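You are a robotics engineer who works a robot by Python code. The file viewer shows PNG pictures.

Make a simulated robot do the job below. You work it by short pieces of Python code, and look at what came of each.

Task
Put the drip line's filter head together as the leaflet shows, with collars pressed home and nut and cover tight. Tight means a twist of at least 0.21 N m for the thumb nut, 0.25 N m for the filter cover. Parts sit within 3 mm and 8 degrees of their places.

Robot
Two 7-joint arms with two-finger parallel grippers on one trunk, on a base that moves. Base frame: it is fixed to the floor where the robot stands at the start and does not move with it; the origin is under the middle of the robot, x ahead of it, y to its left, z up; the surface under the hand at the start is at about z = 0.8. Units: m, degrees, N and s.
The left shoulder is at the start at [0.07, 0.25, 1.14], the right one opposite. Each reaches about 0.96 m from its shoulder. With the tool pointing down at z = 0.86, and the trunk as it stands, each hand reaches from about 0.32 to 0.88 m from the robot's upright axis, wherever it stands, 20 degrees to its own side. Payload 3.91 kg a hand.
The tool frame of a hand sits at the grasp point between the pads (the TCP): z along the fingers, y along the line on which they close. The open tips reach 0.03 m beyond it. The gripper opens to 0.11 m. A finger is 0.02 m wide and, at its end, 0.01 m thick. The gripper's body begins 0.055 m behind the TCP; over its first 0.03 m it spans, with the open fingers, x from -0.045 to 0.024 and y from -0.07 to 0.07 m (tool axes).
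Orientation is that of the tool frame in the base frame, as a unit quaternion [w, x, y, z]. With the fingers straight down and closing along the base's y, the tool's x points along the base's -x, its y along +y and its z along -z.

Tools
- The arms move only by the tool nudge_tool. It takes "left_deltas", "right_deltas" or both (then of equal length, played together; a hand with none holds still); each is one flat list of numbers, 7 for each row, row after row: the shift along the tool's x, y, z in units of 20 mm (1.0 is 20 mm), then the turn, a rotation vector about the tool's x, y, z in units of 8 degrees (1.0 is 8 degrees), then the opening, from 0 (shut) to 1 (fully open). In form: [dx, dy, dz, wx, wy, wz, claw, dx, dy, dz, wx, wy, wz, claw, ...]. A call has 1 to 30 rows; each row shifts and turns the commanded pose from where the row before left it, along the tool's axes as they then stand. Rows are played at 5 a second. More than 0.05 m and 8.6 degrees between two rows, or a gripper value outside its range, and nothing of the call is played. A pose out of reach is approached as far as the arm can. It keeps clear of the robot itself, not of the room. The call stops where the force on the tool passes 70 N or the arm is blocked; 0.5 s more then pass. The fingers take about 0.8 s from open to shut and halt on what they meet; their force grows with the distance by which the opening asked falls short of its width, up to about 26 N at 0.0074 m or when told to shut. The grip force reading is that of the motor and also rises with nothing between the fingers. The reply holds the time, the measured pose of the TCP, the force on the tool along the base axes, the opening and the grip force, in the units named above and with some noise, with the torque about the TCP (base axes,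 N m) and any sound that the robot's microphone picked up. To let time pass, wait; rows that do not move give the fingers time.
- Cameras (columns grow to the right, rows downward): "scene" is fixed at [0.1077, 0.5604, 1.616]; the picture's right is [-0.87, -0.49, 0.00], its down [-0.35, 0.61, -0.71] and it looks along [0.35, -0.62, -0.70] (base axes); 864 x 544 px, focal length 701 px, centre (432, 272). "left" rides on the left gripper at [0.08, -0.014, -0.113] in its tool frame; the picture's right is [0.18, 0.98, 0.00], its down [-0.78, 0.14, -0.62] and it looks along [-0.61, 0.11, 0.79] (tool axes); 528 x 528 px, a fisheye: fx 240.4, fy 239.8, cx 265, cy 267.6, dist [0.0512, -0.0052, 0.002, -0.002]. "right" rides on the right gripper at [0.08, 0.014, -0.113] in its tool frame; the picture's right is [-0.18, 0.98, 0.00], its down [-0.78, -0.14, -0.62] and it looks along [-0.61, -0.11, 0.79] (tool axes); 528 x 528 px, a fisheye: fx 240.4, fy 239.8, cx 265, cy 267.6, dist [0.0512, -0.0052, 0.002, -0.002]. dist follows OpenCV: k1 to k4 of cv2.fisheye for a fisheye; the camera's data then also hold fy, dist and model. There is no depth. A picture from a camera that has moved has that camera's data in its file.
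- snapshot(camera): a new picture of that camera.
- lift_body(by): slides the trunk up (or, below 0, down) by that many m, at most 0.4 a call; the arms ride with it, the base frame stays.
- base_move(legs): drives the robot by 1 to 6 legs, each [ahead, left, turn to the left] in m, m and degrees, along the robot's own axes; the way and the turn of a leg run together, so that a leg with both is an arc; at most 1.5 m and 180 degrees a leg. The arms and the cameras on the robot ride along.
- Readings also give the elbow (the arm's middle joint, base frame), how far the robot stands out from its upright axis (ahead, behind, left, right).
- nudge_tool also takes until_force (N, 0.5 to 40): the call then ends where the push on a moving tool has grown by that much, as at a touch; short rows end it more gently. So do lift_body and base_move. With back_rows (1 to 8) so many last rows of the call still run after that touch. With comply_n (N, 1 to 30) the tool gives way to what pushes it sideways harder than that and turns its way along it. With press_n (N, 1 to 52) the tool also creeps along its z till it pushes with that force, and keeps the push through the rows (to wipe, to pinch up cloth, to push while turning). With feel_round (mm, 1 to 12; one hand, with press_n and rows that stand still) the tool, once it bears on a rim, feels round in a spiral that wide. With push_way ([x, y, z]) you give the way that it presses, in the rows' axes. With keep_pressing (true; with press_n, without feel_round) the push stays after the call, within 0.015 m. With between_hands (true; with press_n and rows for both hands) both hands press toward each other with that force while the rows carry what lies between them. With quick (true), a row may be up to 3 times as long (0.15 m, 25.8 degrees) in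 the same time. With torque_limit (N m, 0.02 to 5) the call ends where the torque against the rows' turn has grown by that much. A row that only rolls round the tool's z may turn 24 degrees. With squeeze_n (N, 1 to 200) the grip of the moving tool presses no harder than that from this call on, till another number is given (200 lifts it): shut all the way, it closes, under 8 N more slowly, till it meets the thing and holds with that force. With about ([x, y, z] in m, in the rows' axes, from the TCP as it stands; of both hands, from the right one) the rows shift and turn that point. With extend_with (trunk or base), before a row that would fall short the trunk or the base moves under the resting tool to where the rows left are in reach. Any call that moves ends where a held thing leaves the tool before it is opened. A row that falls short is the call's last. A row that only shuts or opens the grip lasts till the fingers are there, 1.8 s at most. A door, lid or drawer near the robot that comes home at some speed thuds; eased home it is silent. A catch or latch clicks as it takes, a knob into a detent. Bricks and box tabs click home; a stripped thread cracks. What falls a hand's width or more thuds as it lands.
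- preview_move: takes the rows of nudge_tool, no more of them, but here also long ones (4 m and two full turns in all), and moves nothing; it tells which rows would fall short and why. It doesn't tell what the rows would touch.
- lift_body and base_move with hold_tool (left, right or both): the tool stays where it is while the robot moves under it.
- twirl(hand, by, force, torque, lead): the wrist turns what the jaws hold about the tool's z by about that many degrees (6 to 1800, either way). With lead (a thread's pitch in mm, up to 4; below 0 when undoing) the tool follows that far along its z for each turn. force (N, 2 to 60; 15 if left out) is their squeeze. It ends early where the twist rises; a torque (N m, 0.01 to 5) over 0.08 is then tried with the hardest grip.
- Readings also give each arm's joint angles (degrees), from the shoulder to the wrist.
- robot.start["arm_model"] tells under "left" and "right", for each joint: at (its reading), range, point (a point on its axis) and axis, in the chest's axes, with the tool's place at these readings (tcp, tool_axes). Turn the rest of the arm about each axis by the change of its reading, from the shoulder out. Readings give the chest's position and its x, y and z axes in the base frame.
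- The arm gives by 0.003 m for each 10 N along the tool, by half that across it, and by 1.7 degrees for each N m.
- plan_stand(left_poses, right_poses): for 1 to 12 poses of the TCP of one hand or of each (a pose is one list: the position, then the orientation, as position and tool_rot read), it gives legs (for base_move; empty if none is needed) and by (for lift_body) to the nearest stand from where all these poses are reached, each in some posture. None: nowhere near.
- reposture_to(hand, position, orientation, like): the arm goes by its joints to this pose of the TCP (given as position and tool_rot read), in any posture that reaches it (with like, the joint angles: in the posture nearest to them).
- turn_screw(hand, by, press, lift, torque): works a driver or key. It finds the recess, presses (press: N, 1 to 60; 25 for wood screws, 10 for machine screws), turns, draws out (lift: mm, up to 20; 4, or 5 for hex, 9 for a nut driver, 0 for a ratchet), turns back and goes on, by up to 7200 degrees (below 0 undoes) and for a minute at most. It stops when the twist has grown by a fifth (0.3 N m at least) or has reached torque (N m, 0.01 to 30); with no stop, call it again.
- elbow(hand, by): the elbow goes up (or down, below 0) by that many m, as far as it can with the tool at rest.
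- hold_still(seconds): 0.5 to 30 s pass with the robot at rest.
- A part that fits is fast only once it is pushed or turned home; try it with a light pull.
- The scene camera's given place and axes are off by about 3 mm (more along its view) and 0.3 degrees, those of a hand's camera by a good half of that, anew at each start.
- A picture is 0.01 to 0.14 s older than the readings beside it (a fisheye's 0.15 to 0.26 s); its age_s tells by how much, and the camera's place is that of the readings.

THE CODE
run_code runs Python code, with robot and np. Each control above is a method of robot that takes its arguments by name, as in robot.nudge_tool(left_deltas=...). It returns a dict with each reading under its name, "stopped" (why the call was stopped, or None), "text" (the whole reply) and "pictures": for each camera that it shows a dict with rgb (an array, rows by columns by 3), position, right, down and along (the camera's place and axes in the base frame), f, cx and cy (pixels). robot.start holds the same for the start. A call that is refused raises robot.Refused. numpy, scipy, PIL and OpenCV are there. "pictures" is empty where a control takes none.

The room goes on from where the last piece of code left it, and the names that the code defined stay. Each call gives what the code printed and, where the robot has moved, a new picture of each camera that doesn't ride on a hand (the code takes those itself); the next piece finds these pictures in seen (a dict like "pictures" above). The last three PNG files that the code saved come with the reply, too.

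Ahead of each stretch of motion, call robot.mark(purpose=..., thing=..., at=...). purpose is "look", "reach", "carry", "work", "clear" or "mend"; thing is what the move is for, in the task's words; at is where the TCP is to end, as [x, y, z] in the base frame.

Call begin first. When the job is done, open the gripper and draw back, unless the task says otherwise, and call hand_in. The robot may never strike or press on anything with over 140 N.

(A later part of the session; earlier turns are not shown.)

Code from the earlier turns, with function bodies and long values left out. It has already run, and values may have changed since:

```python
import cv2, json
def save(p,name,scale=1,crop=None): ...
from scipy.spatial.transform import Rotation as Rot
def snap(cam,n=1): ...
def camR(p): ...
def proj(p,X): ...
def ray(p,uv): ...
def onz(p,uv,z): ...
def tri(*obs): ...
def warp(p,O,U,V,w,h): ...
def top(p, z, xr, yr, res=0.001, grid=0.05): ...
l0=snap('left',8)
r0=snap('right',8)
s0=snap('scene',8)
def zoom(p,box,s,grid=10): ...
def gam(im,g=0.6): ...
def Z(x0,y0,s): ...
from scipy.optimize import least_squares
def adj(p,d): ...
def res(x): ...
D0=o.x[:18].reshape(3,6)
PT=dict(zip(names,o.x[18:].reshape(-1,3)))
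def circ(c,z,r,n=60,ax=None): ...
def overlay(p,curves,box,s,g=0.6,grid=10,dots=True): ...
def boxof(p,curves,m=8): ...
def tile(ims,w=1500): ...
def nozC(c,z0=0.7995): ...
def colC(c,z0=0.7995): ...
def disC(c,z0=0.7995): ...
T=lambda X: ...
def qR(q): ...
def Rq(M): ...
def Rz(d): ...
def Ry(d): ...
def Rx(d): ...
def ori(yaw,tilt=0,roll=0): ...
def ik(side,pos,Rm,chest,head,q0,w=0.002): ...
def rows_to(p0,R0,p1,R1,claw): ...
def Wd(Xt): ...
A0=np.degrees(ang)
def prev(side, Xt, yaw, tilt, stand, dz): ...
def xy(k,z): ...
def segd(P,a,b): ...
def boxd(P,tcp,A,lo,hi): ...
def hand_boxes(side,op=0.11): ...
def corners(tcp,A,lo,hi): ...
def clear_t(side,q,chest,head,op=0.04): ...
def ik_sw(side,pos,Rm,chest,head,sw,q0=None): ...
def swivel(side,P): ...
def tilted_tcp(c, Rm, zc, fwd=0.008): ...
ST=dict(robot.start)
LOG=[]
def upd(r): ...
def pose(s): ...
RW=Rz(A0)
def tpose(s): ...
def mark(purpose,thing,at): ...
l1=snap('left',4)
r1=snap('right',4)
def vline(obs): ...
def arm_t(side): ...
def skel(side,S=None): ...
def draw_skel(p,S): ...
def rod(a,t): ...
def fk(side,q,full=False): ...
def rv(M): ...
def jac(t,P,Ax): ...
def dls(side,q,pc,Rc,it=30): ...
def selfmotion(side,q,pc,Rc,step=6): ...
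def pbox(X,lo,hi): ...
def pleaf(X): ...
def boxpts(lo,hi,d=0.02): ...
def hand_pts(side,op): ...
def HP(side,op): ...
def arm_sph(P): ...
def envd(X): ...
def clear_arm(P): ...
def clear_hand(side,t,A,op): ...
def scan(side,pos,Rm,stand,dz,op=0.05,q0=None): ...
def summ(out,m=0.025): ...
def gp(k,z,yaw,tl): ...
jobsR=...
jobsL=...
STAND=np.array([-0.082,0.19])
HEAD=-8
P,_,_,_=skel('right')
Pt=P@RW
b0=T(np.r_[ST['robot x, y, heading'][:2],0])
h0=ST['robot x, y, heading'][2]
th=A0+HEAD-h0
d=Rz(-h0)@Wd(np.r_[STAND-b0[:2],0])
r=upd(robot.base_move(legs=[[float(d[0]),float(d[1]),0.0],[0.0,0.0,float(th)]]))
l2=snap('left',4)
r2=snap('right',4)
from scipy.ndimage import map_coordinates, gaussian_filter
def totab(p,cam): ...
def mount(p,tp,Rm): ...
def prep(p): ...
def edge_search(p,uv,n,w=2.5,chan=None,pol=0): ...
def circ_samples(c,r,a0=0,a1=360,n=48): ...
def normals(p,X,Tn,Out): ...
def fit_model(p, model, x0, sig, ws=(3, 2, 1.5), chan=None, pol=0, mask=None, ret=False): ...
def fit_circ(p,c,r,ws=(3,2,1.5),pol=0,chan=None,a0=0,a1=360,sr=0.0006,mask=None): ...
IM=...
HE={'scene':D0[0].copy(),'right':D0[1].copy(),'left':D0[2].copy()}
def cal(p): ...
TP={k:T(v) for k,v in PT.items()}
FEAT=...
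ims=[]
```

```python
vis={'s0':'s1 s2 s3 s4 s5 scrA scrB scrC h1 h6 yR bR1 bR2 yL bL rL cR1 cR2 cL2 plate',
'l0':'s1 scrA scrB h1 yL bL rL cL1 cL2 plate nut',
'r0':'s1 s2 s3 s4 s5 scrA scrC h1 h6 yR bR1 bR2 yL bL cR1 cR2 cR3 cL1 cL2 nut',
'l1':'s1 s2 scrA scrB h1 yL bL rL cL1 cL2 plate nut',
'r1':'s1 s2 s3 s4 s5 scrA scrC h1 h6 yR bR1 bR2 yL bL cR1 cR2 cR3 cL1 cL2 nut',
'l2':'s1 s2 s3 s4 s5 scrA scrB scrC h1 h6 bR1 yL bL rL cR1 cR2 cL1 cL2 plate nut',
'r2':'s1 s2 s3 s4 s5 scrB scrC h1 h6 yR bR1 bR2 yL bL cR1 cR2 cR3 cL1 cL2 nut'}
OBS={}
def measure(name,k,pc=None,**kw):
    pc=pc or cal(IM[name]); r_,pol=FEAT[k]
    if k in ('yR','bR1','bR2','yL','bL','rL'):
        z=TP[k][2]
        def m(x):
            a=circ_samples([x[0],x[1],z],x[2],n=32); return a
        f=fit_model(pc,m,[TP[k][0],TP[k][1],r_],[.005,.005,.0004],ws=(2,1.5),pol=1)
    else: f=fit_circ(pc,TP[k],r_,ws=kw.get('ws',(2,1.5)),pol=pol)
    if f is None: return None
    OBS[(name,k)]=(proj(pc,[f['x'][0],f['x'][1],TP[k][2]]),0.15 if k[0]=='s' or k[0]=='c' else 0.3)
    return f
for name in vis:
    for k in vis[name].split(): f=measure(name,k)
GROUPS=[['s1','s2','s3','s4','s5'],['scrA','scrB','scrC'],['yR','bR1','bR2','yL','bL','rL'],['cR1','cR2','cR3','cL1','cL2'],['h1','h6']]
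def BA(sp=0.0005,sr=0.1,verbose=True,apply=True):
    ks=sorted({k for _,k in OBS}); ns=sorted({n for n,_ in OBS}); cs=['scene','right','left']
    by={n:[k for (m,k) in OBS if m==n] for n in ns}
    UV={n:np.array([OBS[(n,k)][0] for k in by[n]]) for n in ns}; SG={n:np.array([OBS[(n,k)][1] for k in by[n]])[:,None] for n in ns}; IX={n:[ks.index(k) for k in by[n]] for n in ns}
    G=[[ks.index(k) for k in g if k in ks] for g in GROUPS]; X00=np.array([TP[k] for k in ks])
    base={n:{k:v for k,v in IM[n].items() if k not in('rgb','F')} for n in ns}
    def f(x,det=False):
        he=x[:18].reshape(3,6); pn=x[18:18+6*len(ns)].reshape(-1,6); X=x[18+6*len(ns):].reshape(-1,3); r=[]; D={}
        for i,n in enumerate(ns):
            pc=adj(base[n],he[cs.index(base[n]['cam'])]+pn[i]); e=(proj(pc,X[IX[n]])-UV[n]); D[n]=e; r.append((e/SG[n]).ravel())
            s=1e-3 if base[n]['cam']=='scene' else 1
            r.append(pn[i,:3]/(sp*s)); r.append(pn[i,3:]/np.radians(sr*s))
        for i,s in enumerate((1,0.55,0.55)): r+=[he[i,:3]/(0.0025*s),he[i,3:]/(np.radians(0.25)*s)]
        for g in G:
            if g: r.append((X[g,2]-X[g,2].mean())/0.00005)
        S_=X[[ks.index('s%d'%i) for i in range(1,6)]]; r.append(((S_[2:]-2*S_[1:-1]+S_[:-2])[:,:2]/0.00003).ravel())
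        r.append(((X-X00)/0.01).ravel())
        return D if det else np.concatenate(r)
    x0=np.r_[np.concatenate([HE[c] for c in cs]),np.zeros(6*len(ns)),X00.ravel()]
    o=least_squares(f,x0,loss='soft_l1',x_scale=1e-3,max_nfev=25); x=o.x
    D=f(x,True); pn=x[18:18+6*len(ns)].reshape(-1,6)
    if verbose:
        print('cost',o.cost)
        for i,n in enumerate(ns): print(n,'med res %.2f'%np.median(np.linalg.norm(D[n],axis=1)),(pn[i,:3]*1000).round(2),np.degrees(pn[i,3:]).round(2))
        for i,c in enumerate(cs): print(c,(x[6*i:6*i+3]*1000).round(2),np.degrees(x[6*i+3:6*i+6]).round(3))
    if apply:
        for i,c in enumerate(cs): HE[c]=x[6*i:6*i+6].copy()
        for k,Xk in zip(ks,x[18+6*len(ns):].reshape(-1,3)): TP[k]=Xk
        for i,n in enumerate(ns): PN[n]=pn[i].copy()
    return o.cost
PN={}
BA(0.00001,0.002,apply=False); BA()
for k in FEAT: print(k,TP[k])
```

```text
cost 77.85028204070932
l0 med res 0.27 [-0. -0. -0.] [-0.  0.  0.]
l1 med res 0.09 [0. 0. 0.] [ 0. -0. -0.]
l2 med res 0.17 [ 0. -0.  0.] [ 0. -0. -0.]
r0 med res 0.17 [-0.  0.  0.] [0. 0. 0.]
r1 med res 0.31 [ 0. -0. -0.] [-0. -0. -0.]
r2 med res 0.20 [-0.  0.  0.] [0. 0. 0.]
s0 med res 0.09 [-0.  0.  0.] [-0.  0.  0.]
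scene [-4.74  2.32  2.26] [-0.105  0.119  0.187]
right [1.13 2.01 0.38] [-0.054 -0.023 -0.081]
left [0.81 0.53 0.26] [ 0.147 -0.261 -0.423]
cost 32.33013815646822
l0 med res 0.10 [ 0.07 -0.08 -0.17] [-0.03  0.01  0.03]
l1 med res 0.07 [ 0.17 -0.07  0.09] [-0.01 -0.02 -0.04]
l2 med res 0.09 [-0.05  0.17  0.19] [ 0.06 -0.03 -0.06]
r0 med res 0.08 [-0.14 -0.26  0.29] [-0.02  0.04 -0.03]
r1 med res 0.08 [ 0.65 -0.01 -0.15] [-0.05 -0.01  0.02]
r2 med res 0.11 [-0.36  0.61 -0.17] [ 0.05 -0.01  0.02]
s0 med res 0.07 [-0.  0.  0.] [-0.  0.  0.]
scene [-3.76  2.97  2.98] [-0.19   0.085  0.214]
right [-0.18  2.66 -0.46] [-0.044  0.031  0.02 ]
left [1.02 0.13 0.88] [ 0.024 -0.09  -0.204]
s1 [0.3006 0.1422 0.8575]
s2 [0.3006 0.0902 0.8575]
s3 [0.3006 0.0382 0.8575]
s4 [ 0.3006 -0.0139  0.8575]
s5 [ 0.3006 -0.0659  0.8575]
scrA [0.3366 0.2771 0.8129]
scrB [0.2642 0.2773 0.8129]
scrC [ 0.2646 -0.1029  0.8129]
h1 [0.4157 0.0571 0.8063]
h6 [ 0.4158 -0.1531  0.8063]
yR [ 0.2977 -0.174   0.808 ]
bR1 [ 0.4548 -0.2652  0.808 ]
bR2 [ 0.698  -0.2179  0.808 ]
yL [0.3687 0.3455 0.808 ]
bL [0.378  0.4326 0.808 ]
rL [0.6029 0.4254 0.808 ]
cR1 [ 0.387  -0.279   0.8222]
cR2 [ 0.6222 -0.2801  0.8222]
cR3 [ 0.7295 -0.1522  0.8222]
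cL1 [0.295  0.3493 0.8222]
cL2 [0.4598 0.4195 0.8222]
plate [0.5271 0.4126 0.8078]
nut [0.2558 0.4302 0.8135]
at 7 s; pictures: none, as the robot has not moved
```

```python
from scipy.spatial.transform import Slerp
MOUNT={}
for side,ps in (('left',(l0,l1,l2)),('right',(r0,r1,r2))):
    sg=-1 if side=='left' else 1
    Rs=[mount(p,np.array(S[side+'_position']),qR(S[side+'_tool_rot']))[1] for p,S in zip(ps,(robot.start,LOG[1],LOG[2]))]
    MOUNT[side]=(np.array([0.0801,sg*0.0148,-0.1135]),Rot.from_matrix(np.array(Rs)).mean().as_matrix())
def cam2tool(p):
    a,b=MOUNT[p['cam']]; Rm=camR(p).T@b.T; return np.array(p['position'])-Rm@a,Rm
EST={s:tpose(s) for s in ('left','right')}
CLAW={'left':1.0,'right':1.0}
def path(side,wps,smooth=2.0,start=None):
    # wps: (pos,R,opening m or None,speed m/row)
    p0,R0=start or EST[side]; P=[np.array(p0)]; Q=[R0]; C=[CLAW[side]]; ts=[0]
    for w in wps:
        p=P[-1] if w[0] is None else np.array(w[0],float); Rm=Q[-1] if w[1] is None else w[1]; c=C[-1] if w[2] is None else w[2]/0.11; v=w[3] if len(w)>3 else 0.035
        dt=max(np.linalg.norm(p-P[-1])/v,np.degrees(np.linalg.norm(rv(Rm@Q[-1].T)))/7.0,abs(c-C[-1])/0.25,0.05)
        P.append(p);Q.append(Rm);C.append(c);ts.append(ts[-1]+dt)
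    ts=np.array(ts); P=np.array(P); n=int(np.ceil(ts[-1]+smooth-1e-6)); ts=ts*(n-smooth)/ts[-1]; sl=Slerp(ts,Rot.from_matrix(np.array(Q))); out=[]
    for i in range(1,n+1):
        tt=np.clip(np.linspace(i-smooth,i,21),0,ts[-1])
        out.append((np.array([np.interp(tt,ts,P[:,j]).mean() for j in range(3)]),sl(tt).mean().as_matrix(),float(np.interp(tt,ts,C).mean())))
    return out
def torows(side,pp,start=None):
    p,Rm=start or EST[side]; rows=[]
    for q,Rn,c in pp:
        rows.append([float(v) for v in list(Rm.T@(q-p)/0.02)+list(np.degrees(rv(Rm.T@Rn))/8)+[min(1,max(0,c))]]); p,Rm=q,Rn
    return rows
def chest_t(): return RW.T@np.array(ST['chest position']),RW.T@np.array(ST['chest axes']).T
def check(side,pp,q=None,verbose=True):
    c,Cx=chest_t(); q=np.array(ST[side+'_joint angles']) if q is None else q; mn={}; emax=0; Ps=[]
    for i,(p,Rm,cl) in enumerate(pp):
        q,e=dls(side,q,Cx.T@(p-c),Cx.T@Rm); emax=max(emax,e); P=fk(side,q,True)[2]@Cx.T+c; Ps.append(P)
        for k,v in list(('arm-'+k,v) for k,v in clear_arm(P).items())+list(('hand-'+k,v) for k,v in clear_hand(side,p,Rm,round(cl*0.11,2)).items()):
            if v<mn.get(k,(9,))[0]: mn[k]=(round(v,3),i)
    if verbose: print(side,len(pp),'rows; ikerr %.4f'%emax,{k:v for k,v in mn.items() if v[0]<0.08},'q',q.round(),'sw %d'%swivel(side,fk(side,q,True)[2]))
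    return min(v[0] for v in mn.values())
def flat(rows): return [v for r in rows for v in r]
def brief(r,side):
    p,Rm=tpose(side); q=np.array(ST[side+'_joint angles'])
    print(side,'t',r.get('time_s'),'stop',r['stopped'],'p',p,'F',(RW.T@np.array(r[side+'_wrist_force'])).round(1),'T',(RW.T@np.array(r[side+'_ft_torque'])).round(2),'w',r[side+'_gripper_width'],'g',r[side+'_finger_force'],'q',q.round(),'sw %d'%swivel(side,fk(side,q,True)[2]))
    known=('time_s','left_','right_','trunk travel','robot x','stands out','chest ','stops so far')
    for l in r['text'].split('\n'):
        if not l.startswith(known): print('   >>',l)
def fuse(side,pred,k=0.5):
    p,Rm=tpose(side)
    if pred is None or np.linalg.norm(p-pred[0])>0.004: EST[side]=(p,Rm)
    else: EST[side]=(pred[0]+k*(p-pred[0]),Rot.from_rotvec(k*rv(Rm@pred[1].T)).as_matrix()@pred[1])
def run(paths,k=0.4,**kw):
    n=max(len(v) for v in paths.values()); R_={}
    for s,pp in paths.items():
        rows=torows(s,pp); rows+=[[0.]*6+[rows[-1][6]]]*(n-len(rows)); R_[s]=rows
    for i in range(0,n,30):
        r=upd(robot.nudge_tool(**{s+'_deltas':flat(rows[i:i+30]) for s,rows in R_.items()},**kw))
        if r['stopped']: break
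    for s,pp in paths.items():
        CLAW[s]=R_[s][-1][6]; brief(r,s)
        if not r['stopped']: print('   err mm',((tpose(s)[0]-pp[-1][0])*1000).round(1),'deg',np.degrees(rv(tpose(s)[1]@pp[-1][1].T)).round(2))
        fuse(s,None if r['stopped'] else pp[-1][:2],k)
    return r
def go(side,wps,smooth=2.0,minc=0.008,dry=False,k=0.4,**kw):
    pp=path(side,wps,smooth); c=check(side,pp)
    t=robot.preview_move(**{side+'_deltas':flat(torows(side,pp)[:30])})['text']
    if 'every row' not in t: print(t)
    if dry: return pp
    assert c>minc and 'every row' in t,'not run'
    return run({side:pp},k,**kw)
NIM=[10]
def look(side,n=4):
    p=totab(snap(side,n),side); name=side[0]+str(NIM[0]); NIM[0]+=1; IM[name]=p; p['name']=name; return p
for k in ('nG','nB','nY','nR1','nR2'): TP[k]=TP[k]+np.array([0.0005,0.001,0])
RG=ori(-30)
r=go('left',[(xy('nG',0.895),RG,0.035)])
p=look('left'); save(p,'l.png',2); print(cam2tool(p)[0],EST['left'][0])
```

```text
left 13 rows; ikerr 0.0001 {} q [  58.   69.  -80.  138. -113.   85. -133.] sw 0
left t 10.7 stop None p [0.3099 0.4175 0.8941] F [-0.2  0.2  0.5] T [0.03 0.   0.03] w 0.0355 g 0.0 q [  67.   70.  -92.  138. -113.   80. -131.] sw 3
   >> left joints allow a turn about the tool's z of: [40.0, -310.0]
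   err mm [-0.3  0.3 -0.9] deg [-0.23  0.02  0.24]
[0.3096 0.4165 0.8946] [0.3101 0.4173 0.8946]
at 11 s; pictures: scene, l.png
```

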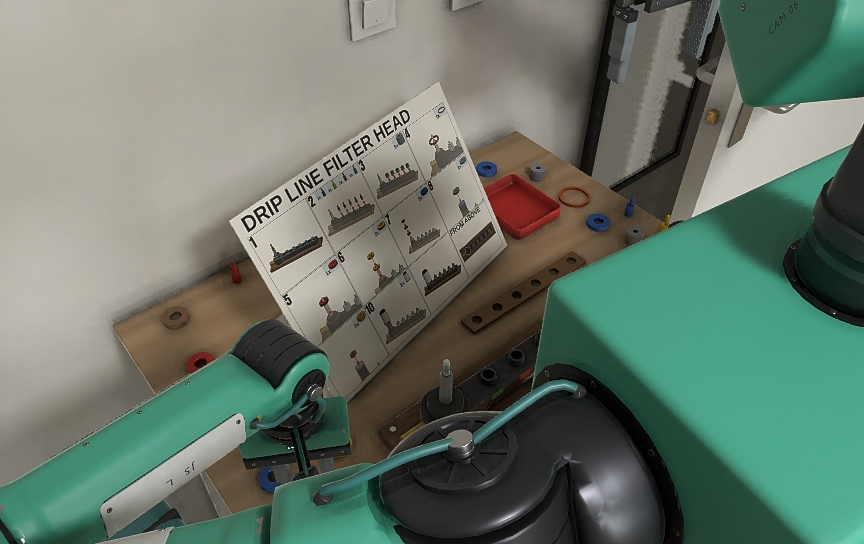

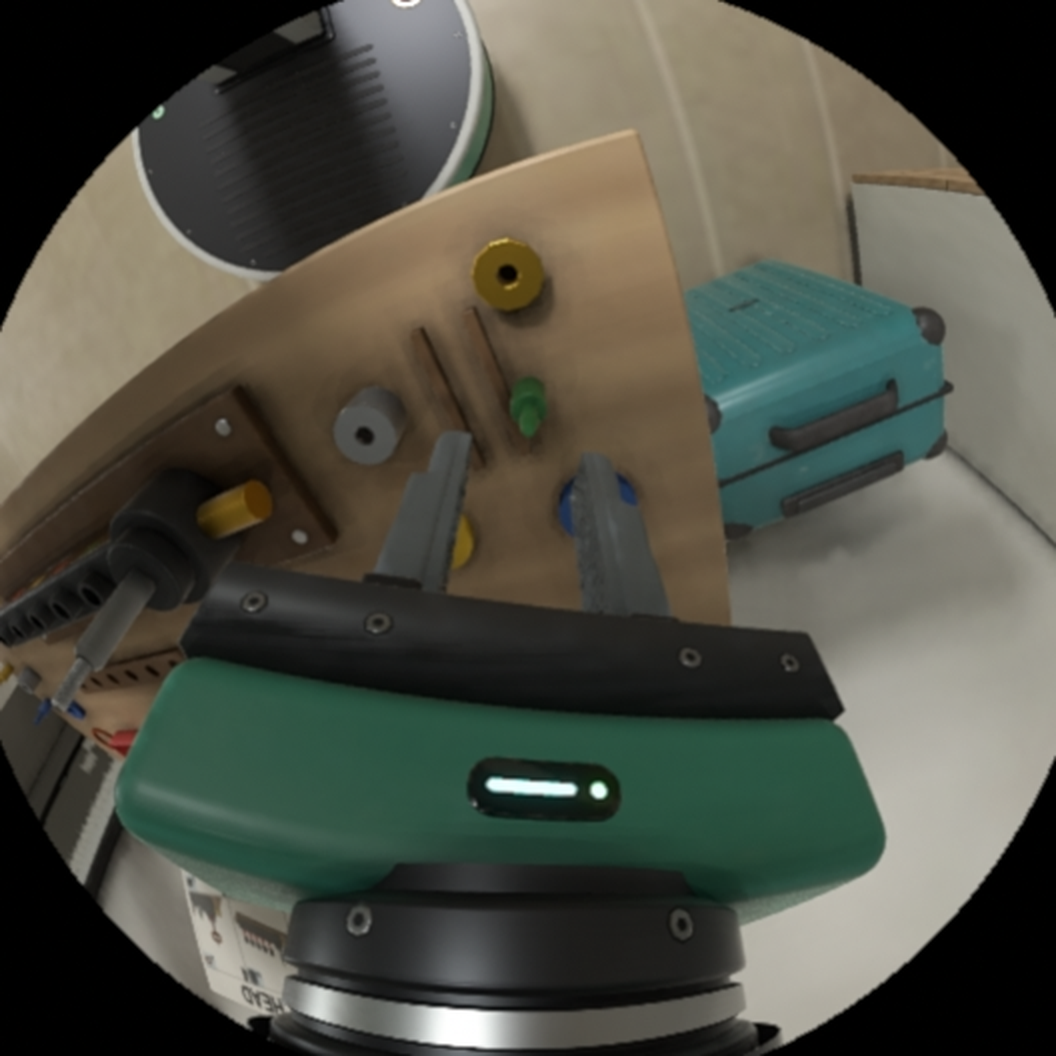

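```python
def frame_of(ax):
    a=np.array([1.,0,0]) if abs(ax[0])<0.9 else np.array([0,1.,0]); u=a-ax*(a@ax); u/=np.linalg.norm(u); return u,np.cross(ax,u)
def cyl_parts(cam,base,ax,r,h0,h1,parts,n=14):
    # outline samples of a cylinder seen from cam. parts: s sides, b near bottom arc, t far top arc, n near top arc
    v=cam-base; v=v-ax*(v@ax); d=np.linalg.norm(v); u=v/d; w=np.cross(ax,u); al=np.arccos(min(0.99,r/d)); X=[];Tn=[];O=[]
    def arc(h,a0,a1,m):
        t=np.linspace(a0,a1,m)[:,None]; o=np.cos(t)*u+np.sin(t)*w; X.append(base+ax*h+r*o); Tn.append(-np.sin(t)*u+np.cos(t)*w); O.append(o)
    if 's' in parts:
        for sg in (1,-1):
            o=np.cos(al)*u+sg*np.sin(al)*w; m=max(3,int((h1-h0)/0.0015)) if n is None else n; hs=np.linspace(h0,h1,m+2)[1:-1,None]; X.append(base+ax*hs+r*o); Tn.append(np.tile(ax,(m,1))); O.append(np.tile(o,(m,1)))
    m=n or 14
    if 'b' in parts: arc(h0,-al,al,m)
    if 't' in parts: arc(h1,al,2*np.pi-al,m)
    if 'n' in parts: arc(h1,-al,al,m)
    return np.vstack(X),np.vstack(Tn),np.vstack(O)
def cat(*L): return tuple(np.vstack([l[i] for l in L]) for i in range(3))
UZ=np.array([0,0,1.])
def show(p,X,obs=None,s=8,m=8,g=0.6):
    box=boxof(p,[X],m); im=overlay(p,[X],box,s,g,grid=0)
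    if obs is not None:
        for u in (obs-[box[0],box[1]]+0.5)*s: cv2.circle(im,(int(round(u[0])),int(round(u[1]))),1,(255,0,255),-1)
    return im
ZT=0.8
def dripper_model(p,z0=None):
    cam=np.array(p['position'])
    def m(x):
        b=np.array([x[0],x[1],ZT if z0 is None else z0]); return cat(cyl_parts(cam,b,UZ,x[2],0,x[3],'sb',10),cyl_parts(cam,b,UZ,x[4],0.032,x[5],'st',6))
    return m
pc=cal(p); m=dripper_model(pc)
f=fit_model(pc,m,[*TP['nG'][:2],0.0065,0.024,0.003,0.04],[.003,.003,.0005,.0001,.0005,.002],chan=[-1,1,0],pol=-1); print(f['x'],f['rms'],f['n'])
tp,Rm=cam2tool(p); w=ST['left_gripper_width']
def finger_pts(w):
    L=[]
    for sg in (1,-1):
        for y in (sg*w/2,sg*(w/2+0.01)): 
            L+=[[0.01,y,z] for z in np.linspace(0.0,0.03,13)]
        L+=[[0.01,sg*(w/2+y),0.03] for y in np.linspace(0,0.01,5)]+[[x,sg*w/2,0.03] for x in np.linspace(-0.01,0.01,5)]
    return np.array(L)
FX=finger_pts(w)@Rm.T+tp
ims=[show(pc,m(f['x'])[0],f['obs'],12),show(pc,FX,None,9)]
for k in ('cL1','nut'):
    C=colC(TP[k],0.8002) if k=='cL1' else [circ(TP[k],0.8135,0.014,30),circ(TP[k],0.8135,0.0038,12),circ(TP[k],0.8,0.014,30)]
    ims.append(show(pc,np.vstack(C),None,10))
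save(tile(ims),'a.png'); print(ST['chest position'])
```

```text
[0.3086 0.4167 0.0074 0.024  0.0029 0.0391] 0.16037276202870676 48
[-0.0054, 0.2036, 1.2172]
at 11 s; pictures: a.png
```

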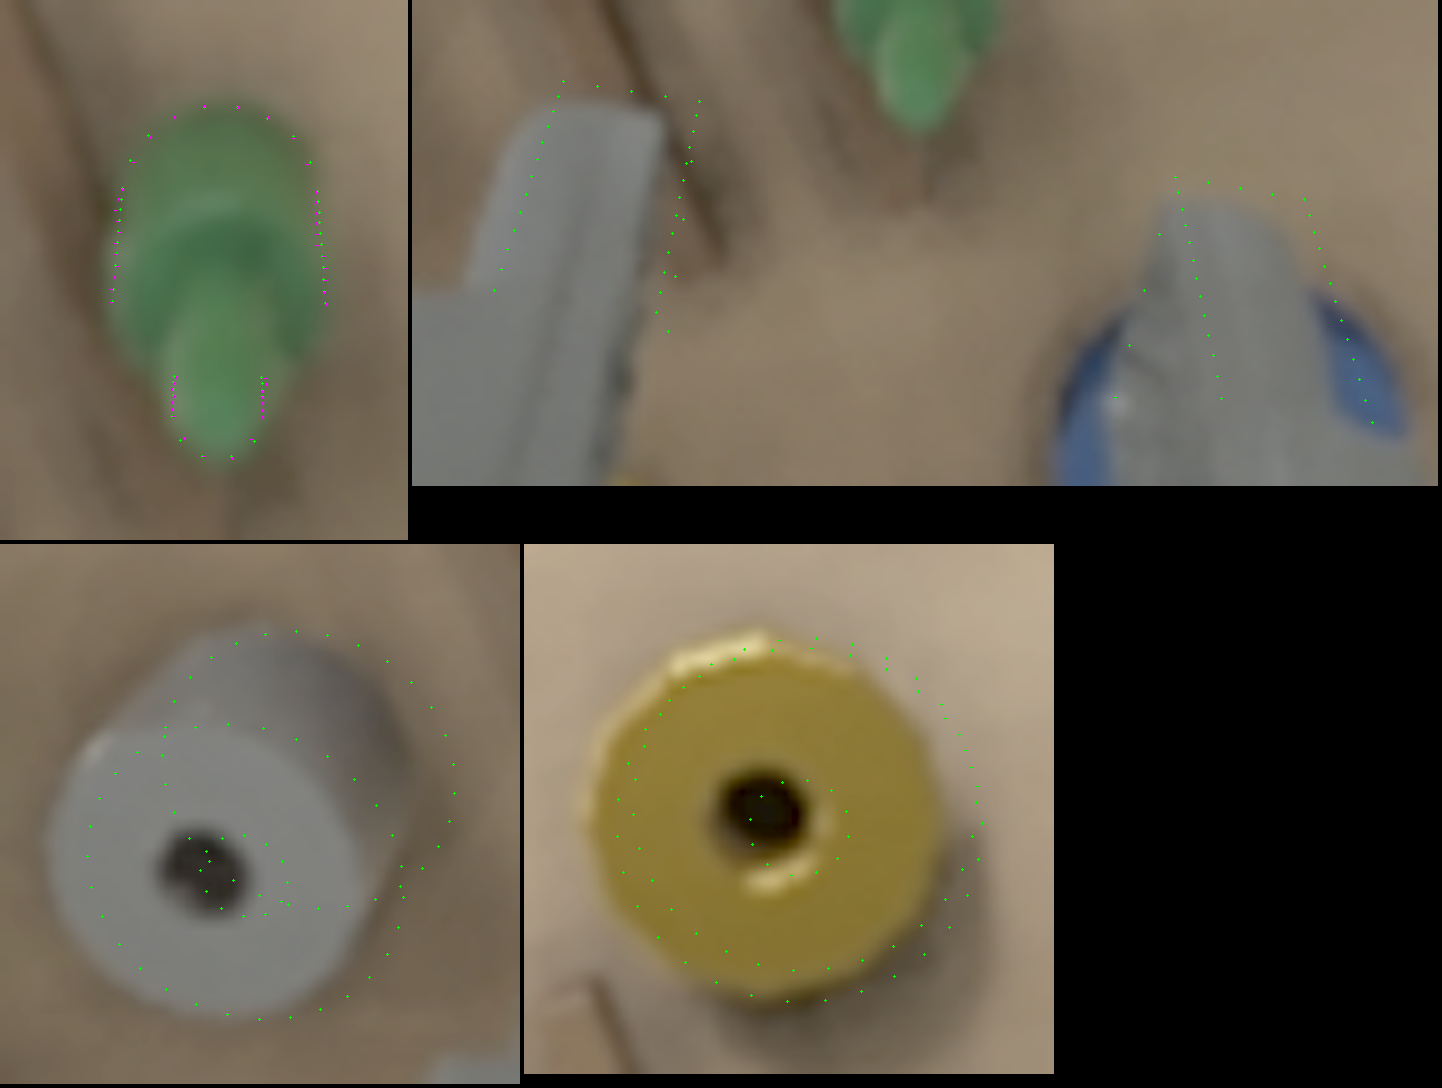

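```python
for side in ('left','right'):
    sg=-1 if side=='left' else 1
    rt=np.array([-sg*0.178,0.984,0]); al=np.array([-0.6055,-sg*0.1096,0.7882]); dn=np.cross(al,rt); u,s_,vt=np.linalg.svd(np.array([rt,dn,al]).T)
    print(np.degrees(rv((u@vt)@MOUNT[side][1].T)))
    MOUNT[side]=(np.array([0.08,sg*0.0144,-0.1133]),u@vt)
ims=[gam(zoom(IM['l0'],(155,200,195,245),9,5),.7),gam(zoom(IM['l0'],(325,225,365,270),9,5),.7),gam(zoom(p,(208,205,248,250),9,5),.7),gam(zoom(p,(278,215,318,260),9,5),.7),gam(zoom(IM['r0'],(160,225,200,270),9,5),.7),gam(zoom(IM['r0'],(335,198,375,243),9,5),.7)]
save(tile(ims),'a.png')
```

```text
[-0.0377  0.0574  0.0682]
[ 0.0512  0.0014 -0.0584]
at 11 s; pictures: a.png
```

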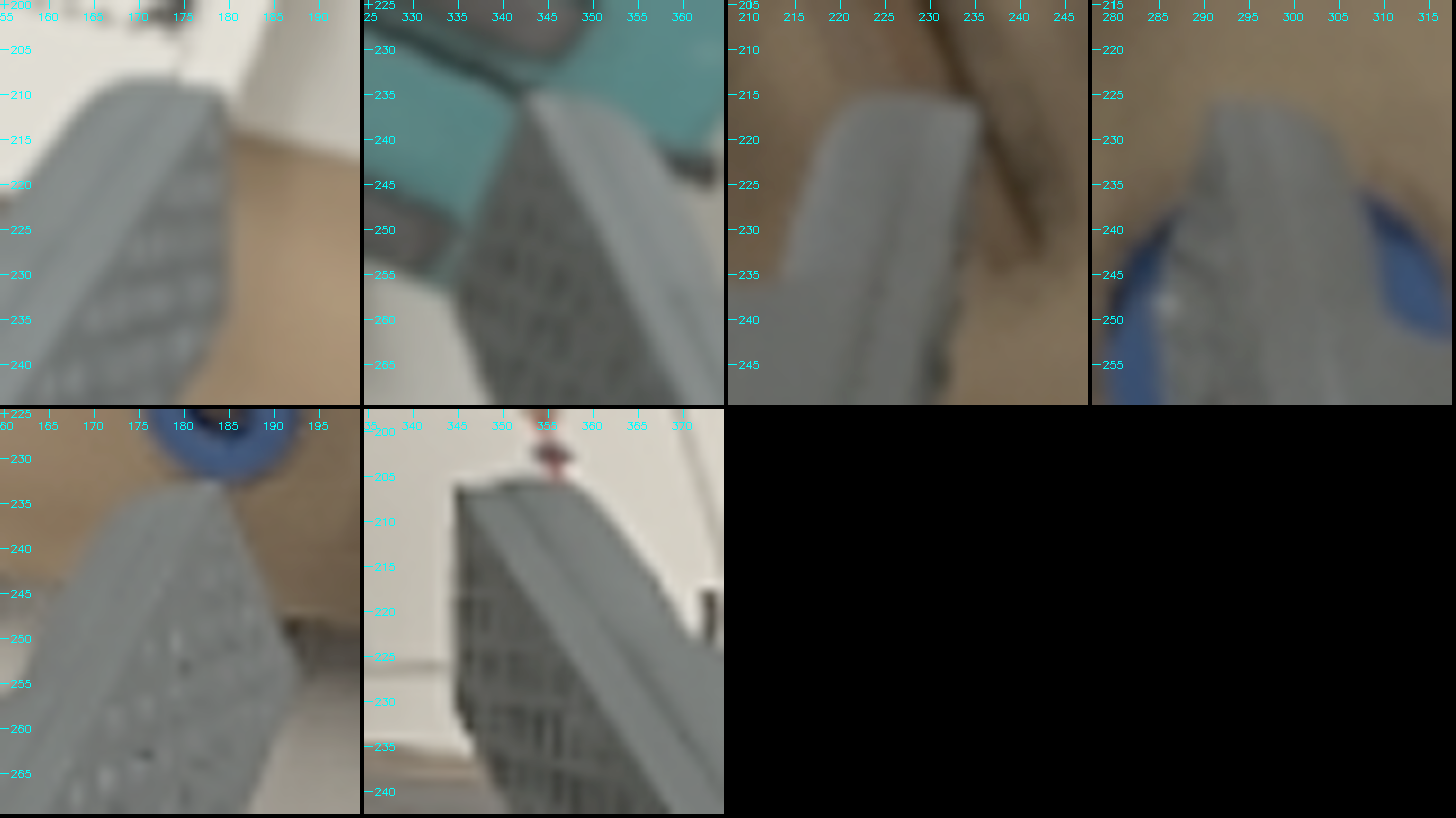

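```python
FING=[('left',0.11,-1,1,(179.6,209.6)),('left',0.11,-1,-1,(179.8,235.0)),('left',0.11,1,1,(342.3,234.5)),('left',0.11,1,-1,(334.3,257.0)),('left',0.0355,-1,1,(235.7,216.3)),('left',0.0355,1,1,(290.8,225.7)),
('right',0.11,-1,1,(184.0,232.3)),('right',0.11,-1,-1,(193.0,254.5)),('right',0.11,1,1,(344.6,205.9)),('right',0.11,1,-1,(344.6,231.3))]
def toolcam(side,he=None,p=None):
    src=p or IM[side[0]+'0']; q={k:v for k,v in src.items() if k not in('position','right','down','along')}; a,b=MOUNT[side]
    q['position']=a; q['right'],q['down'],q['along']=b.T; return adj(q,HE[side] if he is None else he)
FG=np.array([0.01,0.0,0.03])
def BA(sp=0.0006,sr=0.08,verbose=True,apply=True):
    global FG
    ks=sorted({k for _,k in OBS}); ns=sorted({n for n,_ in OBS}); cs=['scene','right','left']
    by={n:[k for (m,k) in OBS if m==n] for n in ns}
    UV={n:np.array([OBS[(n,k)][0] for k in by[n]]) for n in ns}; SG={n:np.array([OBS[(n,k)][1] for k in by[n]])[:,None] for n in ns}; IX={n:[ks.index(k) for k in by[n]] for n in ns}
    G=[[ks.index(k) for k in g if k in ks] for g in GROUPS]; X00=np.array([TP[k] for k in ks])
    base={n:{k:v for k,v in IM[n].items() if k not in('rgb','F')} for n in ns}
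    def f(x,det=False):
        fg=x[-3:]; x=x[:-3]
        he=x[:18].reshape(3,6); pn=x[18:18+6*len(ns)].reshape(-1,6); X=x[18+6*len(ns):].reshape(-1,3); r=[]; D={}
        for i,n in enumerate(ns):
            pc=adj(base[n],he[cs.index(base[n]['cam'])]+pn[i]); e=(proj(pc,X[IX[n]])-UV[n]); D[n]=e; r.append((e/SG[n]).ravel())
            s=1e-3 if base[n]['cam']=='scene' else 1
            r.append(pn[i,:3]/(sp*s)); r.append(pn[i,3:]/np.radians(sr*s))
        for i,s in enumerate((1,0.6,0.6)): r+=[he[i,:3]/(0.003*s),he[i,3:]/(np.radians(0.3)*s)]
        for g in G:
            if g: r.append((X[g,2]-X[g,2].mean())/0.00005)
        S_=X[[ks.index('s%d'%i) for i in range(1,6)]]; r.append(((S_[2:]-2*S_[1:-1]+S_[:-2])[:,:2]/0.00003).ravel())
        r.append(((X-X00)/0.01).ravel())
        tc={s:toolcam(s,he[cs.index(s)]) for s in ('left','right')}
        e=np.array([proj(tc[s],[sx*fg[0],sy*(w/2+fg[1]),fg[2]])-uv for s,w,sy,sx,uv in FING]); D['fing']=e; r.append(e.ravel()/0.3); r.append((fg-[0.01,0,0.03])/0.001)
        return D if det else np.concatenate(r)
    x0=np.r_[np.concatenate([HE[c] for c in cs]),np.concatenate([PN.get(n,np.zeros(6)) for n in ns]),X00.ravel(),FG]
    o=least_squares(f,x0,loss='soft_l1',x_scale=1e-3,max_nfev=20); x=o.x
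    D=f(x,True); pn=x[18:18+6*len(ns)].reshape(-1,6)
    if verbose:
        print('cost',o.cost,'fing',x[-3:],np.abs(D['fing']).max())
        for i,n in enumerate(ns): print(n,'med res %.2f max %.2f'%(np.median(np.linalg.norm(D[n],axis=1)),np.linalg.norm(D[n],axis=1).max()),(pn[i,:3]*1000).round(2),np.degrees(pn[i,3:]).round(2))
        for i,c in enumerate(cs): print(c,(x[6*i:6*i+3]*1000).round(2),np.degrees(x[6*i+3:6*i+6]).round(3))
    if apply:
        FG=x[-3:]
        for i,c in enumerate(cs): HE[c]=x[6*i:6*i+6].copy()
        for k,Xk in zip(ks,x[18+6*len(ns):-3].reshape(-1,3)): TP[k]=Xk
        for i,n in enumerate(ns): PN[n]=pn[i].copy()
    return o.cost
pc=adj(cal(p),np.array([0.0028,0,0,0,0,0]))
for k in ('nut','cL1','scrA','scrB'):
    f=measure(p['name'],k,pc,ws=(3,2,1.5)); print(k,f['x'],f['rms']); OBS[(p['name'],k)]=(OBS[(p['name'],k)][0],0.3)
BA()
for k in ('s1','s5','nut','cL1','yL','scrA'): print(k,TP[k])
```

```text
nut [0.255  0.4304 0.0037] 0.19432015894605423
cL1 [0.2944 0.3486 0.004 ] 0.12917051938515076
scrA [0.3362 0.2756 0.0044] 0.09456336415954901
scrB [0.2634 0.2759 0.0043] 0.22058435484623792
cost 40.223309126124676 fing [0.0097 0.0006 0.0293] 0.858207566480246
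l0 med res 0.08 max 0.20 [-0.15 -0.04 -0.49] [-0.03  0.03  0.05]
l1 med res 0.06 max 0.19 [ 0.07 -0.02  0.  ] [-0.01  0.   -0.01]
l10 med res 0.08 max 0.18 [1.33 0.01 0.48] [ 0.01 -0.09  0.01]
l2 med res 0.09 max 0.68 [-0.46  0.12  0.06] [ 0.02  0.   -0.02]
r0 med res 0.07 max 0.29 [-0.03 -0.37  0.27] [-0.02  0.02 -0.03]
r1 med res 0.07 max 0.22 [ 0.85 -0.12 -0.11] [-0.04 -0.02  0.03]
r2 med res 0.10 max 0.95 [-0.49  0.62 -0.36] [0.04 0.   0.04]
s0 med res 0.06 max 0.22 [-0.  0.  0.] [-0.  0.  0.]
scene [-4.26  3.84  3.97] [-0.169  0.047  0.236]
right [0.75 1.91 0.09] [-0.124  0.027  0.003]
left [ 2.25 -0.61  1.87] [-0.061 -0.094 -0.225]
s1 [0.2996 0.143  0.8574]
s5 [ 0.2996 -0.0649  0.8574]
nut [0.2549 0.4306 0.8135]
cL1 [0.294  0.3497 0.8221]
yL [0.3676 0.3459 0.808 ]
scrA [0.3354 0.2777 0.813 ]
at 11 s; pictures: none, as the robot has not moved
```

```python
def camat(p,tp,Rm):
    prep(p); tc=toolcam(p['cam'],p=p); q=dict(tc); q['position']=tp+Rm@tc['position']
    for k in ('right','down','along'): q[k]=Rm@tc[k]
    return q
def lookat(side,n=4,k=0.3):
    p=look(side,n); tp,Rm=cam2tool(p); e=EST[side]
    EST[side]=(e[0]+k*(tp-e[0]),Rot.from_rotvec(k*rv(Rm@e[1].T)).as_matrix()@e[1])
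    return p,camat(p,*EST[side])
pc=camat(p,*EST['left']); m=dripper_model(pc)
f=fit_model(pc,m,[*TP['nG'][:2],0.0066,0.024,0.003,0.04],[.003,.003,.0005,.0001,.0005,.002],chan=[-1,0.6,-0.3],pol=0); print(f['x'],f['rms'],f['n'])
f2=fit_model(pc,m,f['x'],[.003,.003,.0005,.0001,.0005,.002],ws=(2,1.5)); print(f2['x'],f2['rms'],f2['n'])
c=f2['x'][:2]
C=np.vstack([circ(c,ZT+h,0.0066,24) for h in (0,0.024)]+[circ(c,ZT+0.04,0.003,12)])
l2c=adj(cal(IM['r2']),PN['r2'])
save(tile([show(pc,m(f2['x'])[0],f2['obs'],14),show(pc,C,None,14),show(l2c,C,None,14),show(adj(cal(IM['r0']),PN['r0']),C,None,14)]),'a.png')
```

```text
[0.3081 0.4204 0.0066 0.024  0.0024 0.0433] 0.16527878397259585 42
[0.3084 0.4195 0.0075 0.024  0.0033 0.0387] 0.2152644782632329 41
at 11 s; pictures: a.png
```

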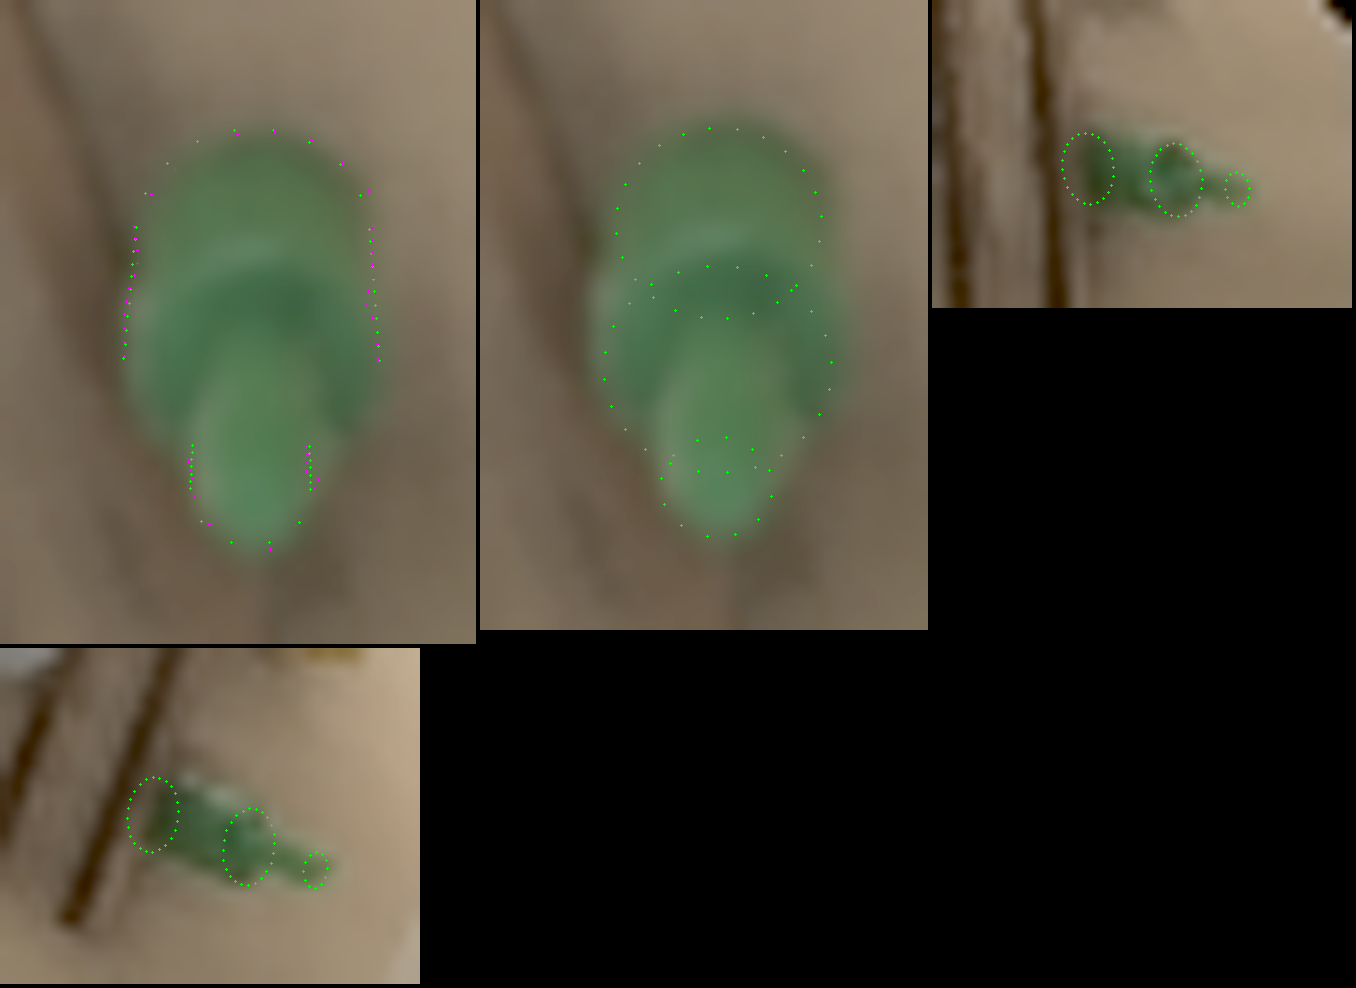

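```python
c=np.array([0.3085,0.4195])
def shut(side,n=1,**kw):
    r=upd(robot.nudge_tool(**{side+'_deltas':[0.]*7*n},**kw)); CLAW[side]=0.0; brief(r,side); fuse(side,EST[side],0.25); return r
mark('reach','green dripper',[*c,0.8555])
r=go('left',[([*c,0.875],RG,0.022,0.02),([*c,0.8555],RG,0.016,0.015)],smooth=1.5)
r=shut('left')
GP=EST['left']; 
p,pc=lookat('left'); save(gam(zoom(p,(215,180,315,280),8),.7),'a.png')
```

```text
left 4 rows; ikerr 0.0002 {} q [  63.   68.  -95.  135. -119.   77. -132.] sw 5
left t 12.2 stop None p [0.3078 0.4178 0.8553] F [ 0.6 -0.3 -0.4] T [ 0.01  0.01 -0.04] w 0.0165 g 0.0 q [  63.   68.  -94.  136. -118.   78. -131.] sw 4
   >> left joints allow a turn about the tool's z of: [40.0, -310.0]
   err mm [-0.7 -1.7 -0.2] deg [ 0.23 -0.02  0.09]
left t 12.8 stop None p [0.3072 0.4192 0.8551] F [ 0.1 -0.1 -0.9] T [0.   0.   0.01] w 0.0065 g 25.8 q [  63.   69.  -94.  136. -118.   78. -131.] sw 4
   >> left joints allow a turn about the tool's z of: [40.0, -310.0]
at 13 s; pictures: scene, a.png
```

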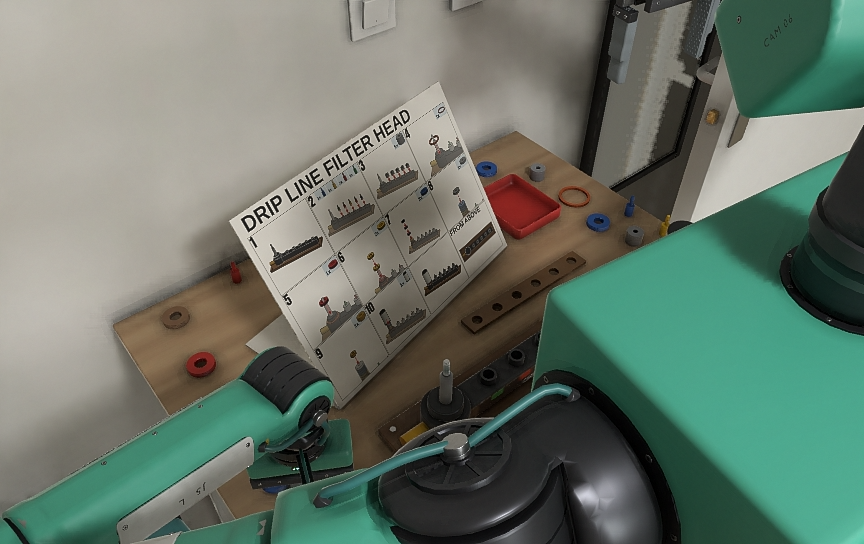

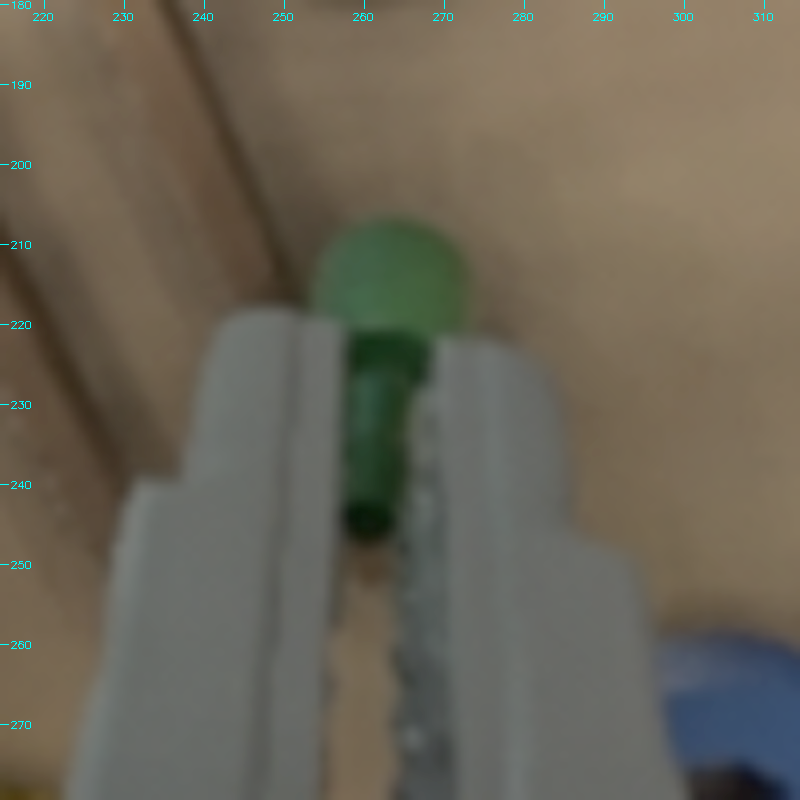

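```python
s=TP['s1']; mark('carry','green dripper',[s[0],s[1],0.897])
fw=-RG[:,0]
hov=np.array([s[0],s[1],0.8574+0.024+0.0555])+fw*0.004
r=go('left',[([*c,0.885],None,None,0.02),([0.345,0.32,0.94],None,None),([0.35,0.20,0.945],None,None),(hov,None,None,0.025)])
p,pc=lookat('left',6); save(p,'l.png',2)
C=[circ(TP['s%d'%i],0.8574,r_,24) for i in (1,2) for r_ in (0.0075,0.011)]
save(overlay(pc,C,(170,150,320,270),8,0.5),'a.png')
```

```text
left 14 rows; ikerr 0.0001 {} q [  73.   21.  -88.  122. -105.   95. -102.] sw -11
left t 16.6 stop None p [0.3034 0.141  0.9372] F [ 0.4 -0.3  0.5] T [-0.04 -0.01 -0.01] w 0.0065 g 26.0 q [  73.   21.  -88.  123. -106.   95. -101.] sw -11
   >> left joints allow a turn about the tool's z of: [70.0, -280.0]
   err mm [ 0.3 -0.   0.3] deg [-0.04 -0.15 -0.04]
at 17 s; pictures: scene, l.png, a.png
```

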